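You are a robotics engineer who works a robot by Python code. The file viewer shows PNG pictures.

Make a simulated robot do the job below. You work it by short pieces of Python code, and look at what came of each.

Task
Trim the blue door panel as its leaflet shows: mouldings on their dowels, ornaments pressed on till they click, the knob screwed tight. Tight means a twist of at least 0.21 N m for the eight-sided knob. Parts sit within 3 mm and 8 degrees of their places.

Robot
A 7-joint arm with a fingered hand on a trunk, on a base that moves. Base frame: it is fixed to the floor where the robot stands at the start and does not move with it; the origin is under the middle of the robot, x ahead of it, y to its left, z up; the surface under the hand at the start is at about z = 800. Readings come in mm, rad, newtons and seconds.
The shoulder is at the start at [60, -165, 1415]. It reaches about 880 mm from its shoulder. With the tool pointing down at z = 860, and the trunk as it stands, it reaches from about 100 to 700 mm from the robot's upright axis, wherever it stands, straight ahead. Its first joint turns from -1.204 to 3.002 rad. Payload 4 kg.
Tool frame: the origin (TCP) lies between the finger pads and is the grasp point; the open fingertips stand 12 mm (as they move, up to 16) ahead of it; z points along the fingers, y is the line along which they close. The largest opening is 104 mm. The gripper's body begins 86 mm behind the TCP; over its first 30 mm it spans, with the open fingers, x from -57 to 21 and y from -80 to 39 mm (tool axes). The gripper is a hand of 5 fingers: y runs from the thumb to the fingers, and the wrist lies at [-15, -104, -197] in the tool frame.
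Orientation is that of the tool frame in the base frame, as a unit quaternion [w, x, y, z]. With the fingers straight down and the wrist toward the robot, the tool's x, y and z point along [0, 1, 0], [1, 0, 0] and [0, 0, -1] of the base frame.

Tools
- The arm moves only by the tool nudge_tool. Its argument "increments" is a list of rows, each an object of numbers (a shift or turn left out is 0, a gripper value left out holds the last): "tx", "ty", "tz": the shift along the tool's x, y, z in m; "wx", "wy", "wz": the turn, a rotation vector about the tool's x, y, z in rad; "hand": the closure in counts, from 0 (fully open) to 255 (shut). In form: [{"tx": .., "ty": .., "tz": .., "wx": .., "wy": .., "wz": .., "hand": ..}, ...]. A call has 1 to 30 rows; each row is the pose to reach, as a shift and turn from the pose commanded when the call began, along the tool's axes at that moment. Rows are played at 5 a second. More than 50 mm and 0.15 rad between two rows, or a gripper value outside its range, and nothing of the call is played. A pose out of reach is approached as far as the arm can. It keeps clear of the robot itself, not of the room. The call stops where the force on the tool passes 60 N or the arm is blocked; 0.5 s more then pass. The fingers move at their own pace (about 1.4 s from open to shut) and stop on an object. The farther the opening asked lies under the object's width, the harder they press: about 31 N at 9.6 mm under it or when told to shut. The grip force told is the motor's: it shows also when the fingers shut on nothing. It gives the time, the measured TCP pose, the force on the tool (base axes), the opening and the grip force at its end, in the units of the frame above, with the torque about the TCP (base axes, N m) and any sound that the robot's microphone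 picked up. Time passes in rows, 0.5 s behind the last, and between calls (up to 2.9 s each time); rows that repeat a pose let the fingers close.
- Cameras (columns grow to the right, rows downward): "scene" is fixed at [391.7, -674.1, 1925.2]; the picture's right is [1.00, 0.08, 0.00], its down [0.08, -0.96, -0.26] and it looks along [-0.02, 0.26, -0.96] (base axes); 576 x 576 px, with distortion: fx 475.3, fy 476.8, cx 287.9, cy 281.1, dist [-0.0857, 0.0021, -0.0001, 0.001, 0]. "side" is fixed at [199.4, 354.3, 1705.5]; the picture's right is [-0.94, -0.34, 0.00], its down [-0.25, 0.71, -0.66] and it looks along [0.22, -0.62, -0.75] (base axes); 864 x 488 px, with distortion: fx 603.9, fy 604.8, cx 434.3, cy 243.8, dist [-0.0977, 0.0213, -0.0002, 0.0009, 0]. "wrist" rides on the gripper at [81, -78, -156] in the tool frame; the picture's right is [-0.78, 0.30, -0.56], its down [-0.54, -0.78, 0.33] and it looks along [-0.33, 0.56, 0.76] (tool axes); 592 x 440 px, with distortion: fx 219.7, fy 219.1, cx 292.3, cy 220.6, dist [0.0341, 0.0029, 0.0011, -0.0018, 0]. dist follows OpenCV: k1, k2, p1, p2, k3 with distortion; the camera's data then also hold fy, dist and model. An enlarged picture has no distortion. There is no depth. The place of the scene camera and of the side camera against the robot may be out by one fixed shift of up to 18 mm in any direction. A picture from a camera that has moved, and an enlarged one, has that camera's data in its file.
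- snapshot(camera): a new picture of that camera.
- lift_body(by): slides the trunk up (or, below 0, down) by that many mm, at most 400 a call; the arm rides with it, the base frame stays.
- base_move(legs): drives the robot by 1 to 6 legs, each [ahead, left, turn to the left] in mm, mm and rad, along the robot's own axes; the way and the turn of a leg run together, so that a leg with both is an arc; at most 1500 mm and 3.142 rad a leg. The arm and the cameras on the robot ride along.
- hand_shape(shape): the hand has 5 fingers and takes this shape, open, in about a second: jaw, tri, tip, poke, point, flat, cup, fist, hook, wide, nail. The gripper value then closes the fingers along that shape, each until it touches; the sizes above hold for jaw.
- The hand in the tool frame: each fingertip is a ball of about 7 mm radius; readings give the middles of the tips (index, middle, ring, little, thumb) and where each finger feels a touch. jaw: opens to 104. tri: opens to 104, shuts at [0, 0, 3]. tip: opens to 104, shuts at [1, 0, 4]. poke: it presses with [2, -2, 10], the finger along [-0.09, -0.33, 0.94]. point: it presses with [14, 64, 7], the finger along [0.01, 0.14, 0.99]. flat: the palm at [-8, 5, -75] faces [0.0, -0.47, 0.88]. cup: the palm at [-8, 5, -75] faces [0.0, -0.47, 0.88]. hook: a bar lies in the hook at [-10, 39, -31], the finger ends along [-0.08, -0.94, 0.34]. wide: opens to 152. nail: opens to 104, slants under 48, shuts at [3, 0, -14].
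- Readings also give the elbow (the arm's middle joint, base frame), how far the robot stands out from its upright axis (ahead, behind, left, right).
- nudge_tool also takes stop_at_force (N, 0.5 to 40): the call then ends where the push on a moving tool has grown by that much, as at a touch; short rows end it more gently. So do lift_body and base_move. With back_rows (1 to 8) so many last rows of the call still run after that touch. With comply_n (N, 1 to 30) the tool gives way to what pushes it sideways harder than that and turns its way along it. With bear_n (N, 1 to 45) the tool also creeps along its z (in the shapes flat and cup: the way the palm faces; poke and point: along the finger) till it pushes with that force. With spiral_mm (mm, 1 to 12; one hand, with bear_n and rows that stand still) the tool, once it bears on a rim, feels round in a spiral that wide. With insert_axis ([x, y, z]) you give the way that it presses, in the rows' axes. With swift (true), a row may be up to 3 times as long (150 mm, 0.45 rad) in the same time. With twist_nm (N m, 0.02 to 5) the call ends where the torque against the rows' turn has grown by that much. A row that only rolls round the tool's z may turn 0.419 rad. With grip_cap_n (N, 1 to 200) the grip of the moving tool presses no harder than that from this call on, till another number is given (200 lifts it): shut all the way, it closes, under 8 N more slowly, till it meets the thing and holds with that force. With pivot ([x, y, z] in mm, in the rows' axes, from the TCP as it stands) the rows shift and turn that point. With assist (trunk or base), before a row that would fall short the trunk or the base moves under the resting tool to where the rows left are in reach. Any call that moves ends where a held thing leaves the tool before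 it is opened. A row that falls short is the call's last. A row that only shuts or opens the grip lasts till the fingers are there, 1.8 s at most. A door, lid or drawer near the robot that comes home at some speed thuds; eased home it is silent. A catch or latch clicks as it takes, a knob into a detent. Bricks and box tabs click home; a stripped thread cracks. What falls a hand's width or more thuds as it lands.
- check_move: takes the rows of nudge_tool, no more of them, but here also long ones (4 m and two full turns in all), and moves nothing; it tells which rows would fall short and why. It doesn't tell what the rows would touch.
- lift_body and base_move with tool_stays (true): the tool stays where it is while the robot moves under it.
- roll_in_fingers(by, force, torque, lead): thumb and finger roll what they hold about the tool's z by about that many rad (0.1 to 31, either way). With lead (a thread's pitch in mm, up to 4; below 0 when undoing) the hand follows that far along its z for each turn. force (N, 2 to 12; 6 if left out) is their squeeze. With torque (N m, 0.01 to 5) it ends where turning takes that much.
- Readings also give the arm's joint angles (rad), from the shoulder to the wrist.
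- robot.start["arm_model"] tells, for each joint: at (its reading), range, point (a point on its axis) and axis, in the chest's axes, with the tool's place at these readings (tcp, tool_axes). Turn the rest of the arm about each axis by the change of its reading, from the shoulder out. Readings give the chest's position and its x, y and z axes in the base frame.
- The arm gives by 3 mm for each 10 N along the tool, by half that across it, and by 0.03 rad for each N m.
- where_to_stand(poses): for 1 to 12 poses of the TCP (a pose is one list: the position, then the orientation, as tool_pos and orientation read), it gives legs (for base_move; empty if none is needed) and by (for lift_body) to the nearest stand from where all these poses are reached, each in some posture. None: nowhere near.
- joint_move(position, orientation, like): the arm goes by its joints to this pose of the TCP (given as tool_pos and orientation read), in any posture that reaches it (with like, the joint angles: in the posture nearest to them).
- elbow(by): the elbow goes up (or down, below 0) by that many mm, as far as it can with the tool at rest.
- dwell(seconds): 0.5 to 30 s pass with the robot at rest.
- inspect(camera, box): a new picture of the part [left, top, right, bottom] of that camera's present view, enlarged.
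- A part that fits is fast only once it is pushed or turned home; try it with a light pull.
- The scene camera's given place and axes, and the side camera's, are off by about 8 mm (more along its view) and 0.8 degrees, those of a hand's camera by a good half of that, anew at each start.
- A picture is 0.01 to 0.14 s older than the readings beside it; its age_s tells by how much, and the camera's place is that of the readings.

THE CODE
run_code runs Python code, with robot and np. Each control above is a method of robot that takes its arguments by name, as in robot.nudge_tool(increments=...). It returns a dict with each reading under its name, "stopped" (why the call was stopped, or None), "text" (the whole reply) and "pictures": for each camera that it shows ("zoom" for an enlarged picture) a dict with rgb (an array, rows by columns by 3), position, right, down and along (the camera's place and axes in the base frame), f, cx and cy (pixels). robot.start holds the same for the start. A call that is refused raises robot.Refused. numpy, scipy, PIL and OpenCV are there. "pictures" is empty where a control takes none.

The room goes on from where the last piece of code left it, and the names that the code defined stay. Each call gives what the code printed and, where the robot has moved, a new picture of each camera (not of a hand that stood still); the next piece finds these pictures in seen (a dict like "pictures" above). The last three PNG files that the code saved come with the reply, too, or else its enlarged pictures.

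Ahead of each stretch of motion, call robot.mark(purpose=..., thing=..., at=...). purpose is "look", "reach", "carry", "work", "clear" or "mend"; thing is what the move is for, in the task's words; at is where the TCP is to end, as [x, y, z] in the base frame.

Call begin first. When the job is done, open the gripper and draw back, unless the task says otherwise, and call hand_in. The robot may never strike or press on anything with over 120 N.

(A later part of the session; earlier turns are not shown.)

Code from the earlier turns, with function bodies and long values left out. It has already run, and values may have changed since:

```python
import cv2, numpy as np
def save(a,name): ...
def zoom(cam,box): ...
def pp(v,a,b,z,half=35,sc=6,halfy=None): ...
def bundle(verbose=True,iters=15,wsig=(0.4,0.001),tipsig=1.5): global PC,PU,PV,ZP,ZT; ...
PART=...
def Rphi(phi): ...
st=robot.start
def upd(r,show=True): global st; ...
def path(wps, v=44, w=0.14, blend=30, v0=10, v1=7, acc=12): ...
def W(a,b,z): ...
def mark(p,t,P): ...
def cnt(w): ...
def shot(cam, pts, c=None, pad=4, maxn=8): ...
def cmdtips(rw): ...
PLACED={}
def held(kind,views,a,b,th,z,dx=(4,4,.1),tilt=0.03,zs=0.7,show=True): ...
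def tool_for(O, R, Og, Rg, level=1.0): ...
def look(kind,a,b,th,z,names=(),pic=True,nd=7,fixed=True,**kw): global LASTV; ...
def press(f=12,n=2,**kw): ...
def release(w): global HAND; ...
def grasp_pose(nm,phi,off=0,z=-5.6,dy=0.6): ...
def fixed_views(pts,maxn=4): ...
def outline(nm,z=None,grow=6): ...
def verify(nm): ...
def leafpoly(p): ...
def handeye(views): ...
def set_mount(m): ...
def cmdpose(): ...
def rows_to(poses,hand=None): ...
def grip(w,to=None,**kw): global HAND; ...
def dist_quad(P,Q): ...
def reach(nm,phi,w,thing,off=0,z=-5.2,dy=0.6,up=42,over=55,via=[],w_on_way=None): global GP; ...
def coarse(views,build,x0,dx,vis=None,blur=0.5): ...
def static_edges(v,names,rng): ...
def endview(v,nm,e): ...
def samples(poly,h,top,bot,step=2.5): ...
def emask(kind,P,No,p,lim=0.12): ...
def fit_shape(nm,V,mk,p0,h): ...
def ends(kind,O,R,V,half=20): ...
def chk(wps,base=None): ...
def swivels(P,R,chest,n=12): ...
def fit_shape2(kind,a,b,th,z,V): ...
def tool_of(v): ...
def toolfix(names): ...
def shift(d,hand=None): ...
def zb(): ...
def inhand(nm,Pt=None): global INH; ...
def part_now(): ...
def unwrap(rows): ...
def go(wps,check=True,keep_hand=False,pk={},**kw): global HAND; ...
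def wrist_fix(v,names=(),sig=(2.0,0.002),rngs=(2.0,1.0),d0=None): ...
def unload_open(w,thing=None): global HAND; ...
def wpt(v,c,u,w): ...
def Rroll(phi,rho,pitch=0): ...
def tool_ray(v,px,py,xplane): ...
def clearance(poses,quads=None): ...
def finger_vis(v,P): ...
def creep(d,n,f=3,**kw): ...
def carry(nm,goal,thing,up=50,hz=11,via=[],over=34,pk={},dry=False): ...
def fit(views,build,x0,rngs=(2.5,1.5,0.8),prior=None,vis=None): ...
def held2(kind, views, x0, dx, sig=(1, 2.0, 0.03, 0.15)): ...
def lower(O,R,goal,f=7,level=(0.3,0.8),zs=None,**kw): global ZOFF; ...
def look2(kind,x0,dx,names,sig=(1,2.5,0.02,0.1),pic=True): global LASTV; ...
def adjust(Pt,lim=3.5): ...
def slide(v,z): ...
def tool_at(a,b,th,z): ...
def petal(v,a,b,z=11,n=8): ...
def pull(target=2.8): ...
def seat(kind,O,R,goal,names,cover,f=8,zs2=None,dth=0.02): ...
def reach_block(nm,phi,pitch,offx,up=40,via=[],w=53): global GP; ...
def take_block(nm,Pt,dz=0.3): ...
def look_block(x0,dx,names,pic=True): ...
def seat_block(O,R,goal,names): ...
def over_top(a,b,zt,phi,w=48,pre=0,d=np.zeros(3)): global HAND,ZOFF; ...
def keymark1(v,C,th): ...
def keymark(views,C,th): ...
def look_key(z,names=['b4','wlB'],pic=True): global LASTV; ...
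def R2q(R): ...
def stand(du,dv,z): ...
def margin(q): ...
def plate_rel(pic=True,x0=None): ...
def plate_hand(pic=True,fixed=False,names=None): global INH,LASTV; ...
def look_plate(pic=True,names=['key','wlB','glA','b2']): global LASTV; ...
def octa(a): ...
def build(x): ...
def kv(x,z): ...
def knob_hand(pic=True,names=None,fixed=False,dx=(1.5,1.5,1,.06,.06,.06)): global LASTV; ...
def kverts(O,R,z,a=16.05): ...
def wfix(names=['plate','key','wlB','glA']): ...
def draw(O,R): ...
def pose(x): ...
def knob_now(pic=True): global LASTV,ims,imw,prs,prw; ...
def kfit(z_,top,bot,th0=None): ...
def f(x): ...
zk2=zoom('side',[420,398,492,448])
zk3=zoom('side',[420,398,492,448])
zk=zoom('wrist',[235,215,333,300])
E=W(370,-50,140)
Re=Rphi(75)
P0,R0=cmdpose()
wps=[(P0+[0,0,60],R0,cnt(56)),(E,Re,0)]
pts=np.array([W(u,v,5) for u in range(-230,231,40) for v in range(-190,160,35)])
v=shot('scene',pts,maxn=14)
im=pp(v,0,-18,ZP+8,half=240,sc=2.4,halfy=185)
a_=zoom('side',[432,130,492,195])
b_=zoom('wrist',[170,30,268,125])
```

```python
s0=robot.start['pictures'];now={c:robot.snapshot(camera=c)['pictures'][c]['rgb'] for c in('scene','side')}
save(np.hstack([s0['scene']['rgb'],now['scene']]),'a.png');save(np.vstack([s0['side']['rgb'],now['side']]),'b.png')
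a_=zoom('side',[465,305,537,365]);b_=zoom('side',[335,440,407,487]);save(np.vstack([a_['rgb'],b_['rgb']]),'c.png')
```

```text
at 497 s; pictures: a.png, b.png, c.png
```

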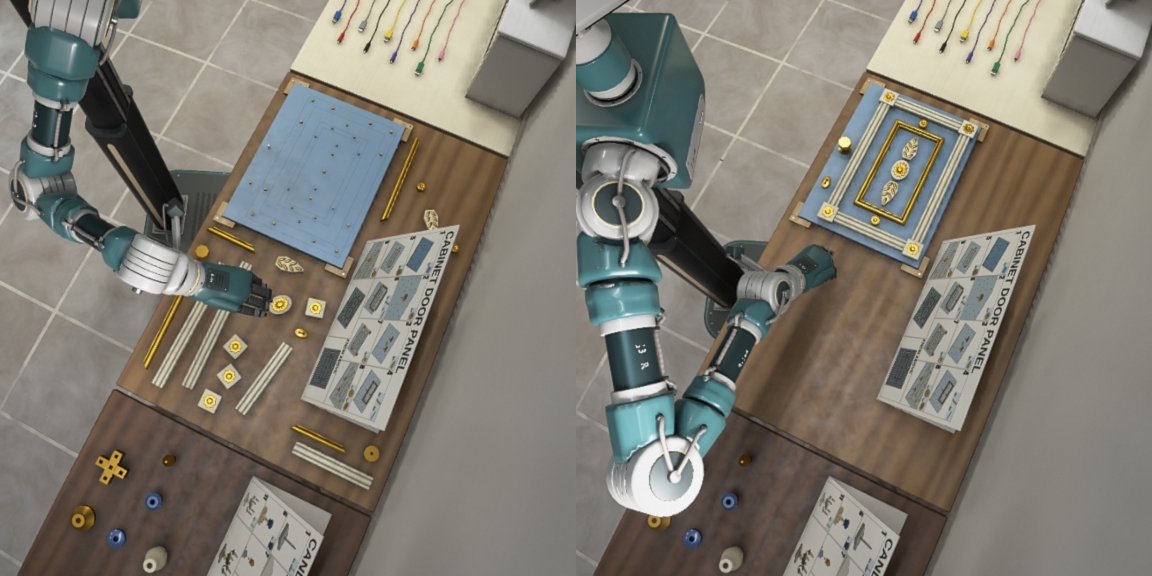

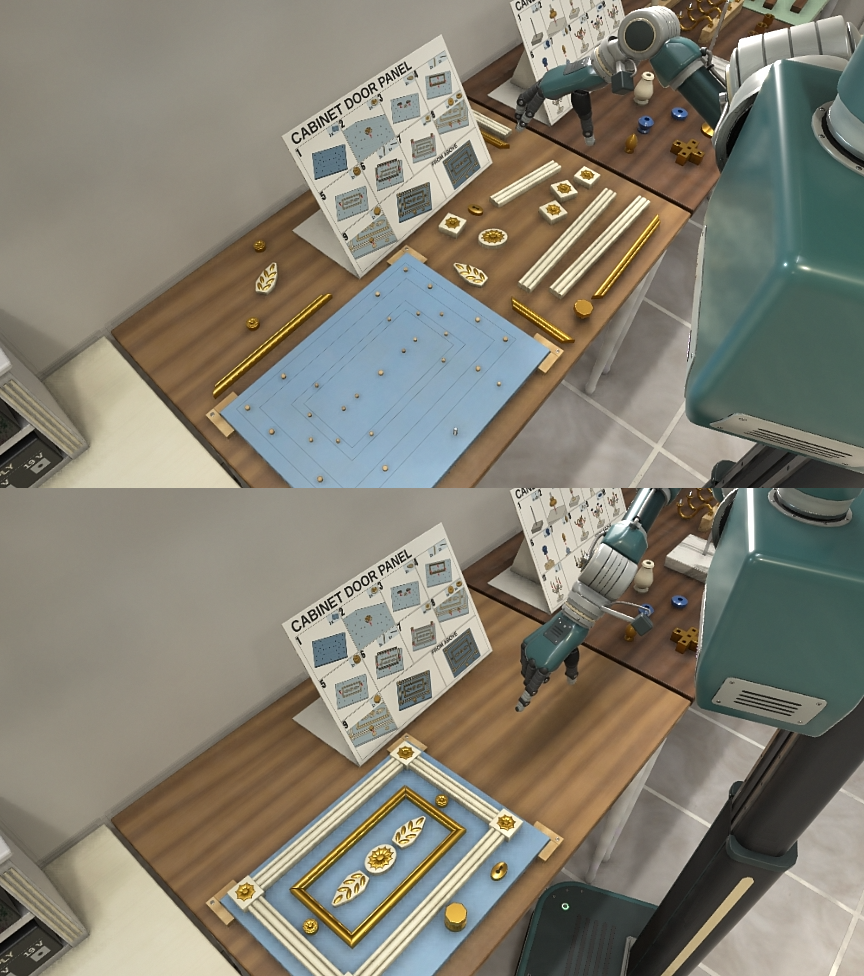

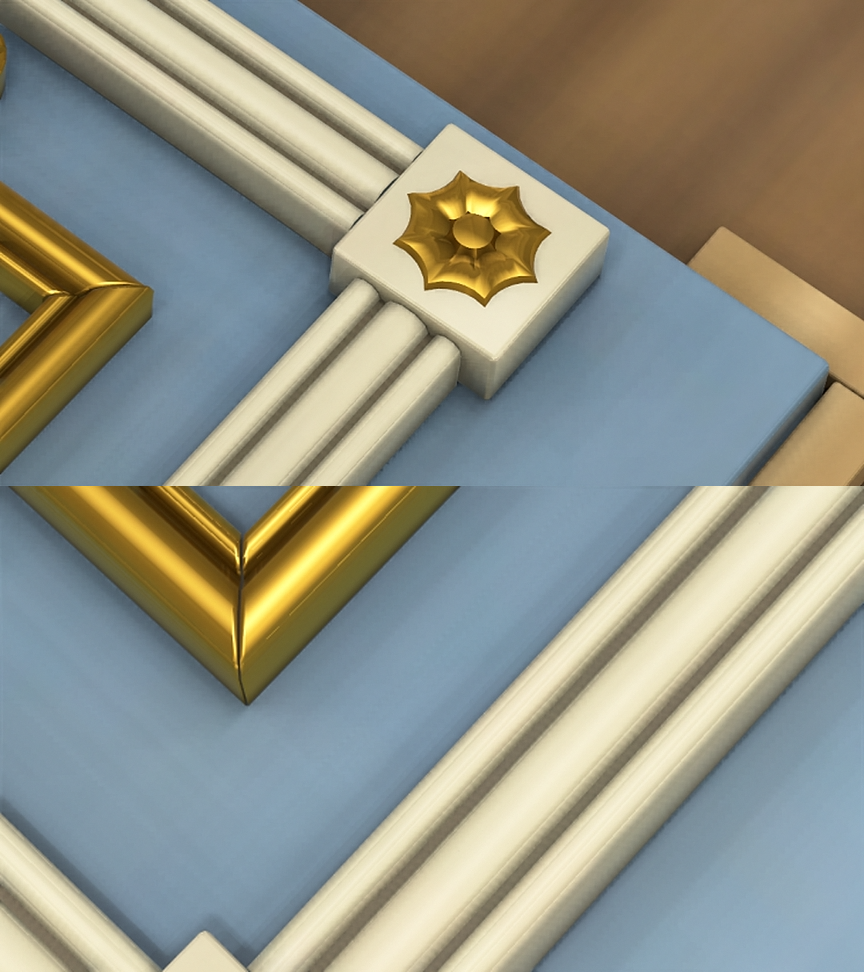

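Request:
hand_in()

```text
Handed in.
```

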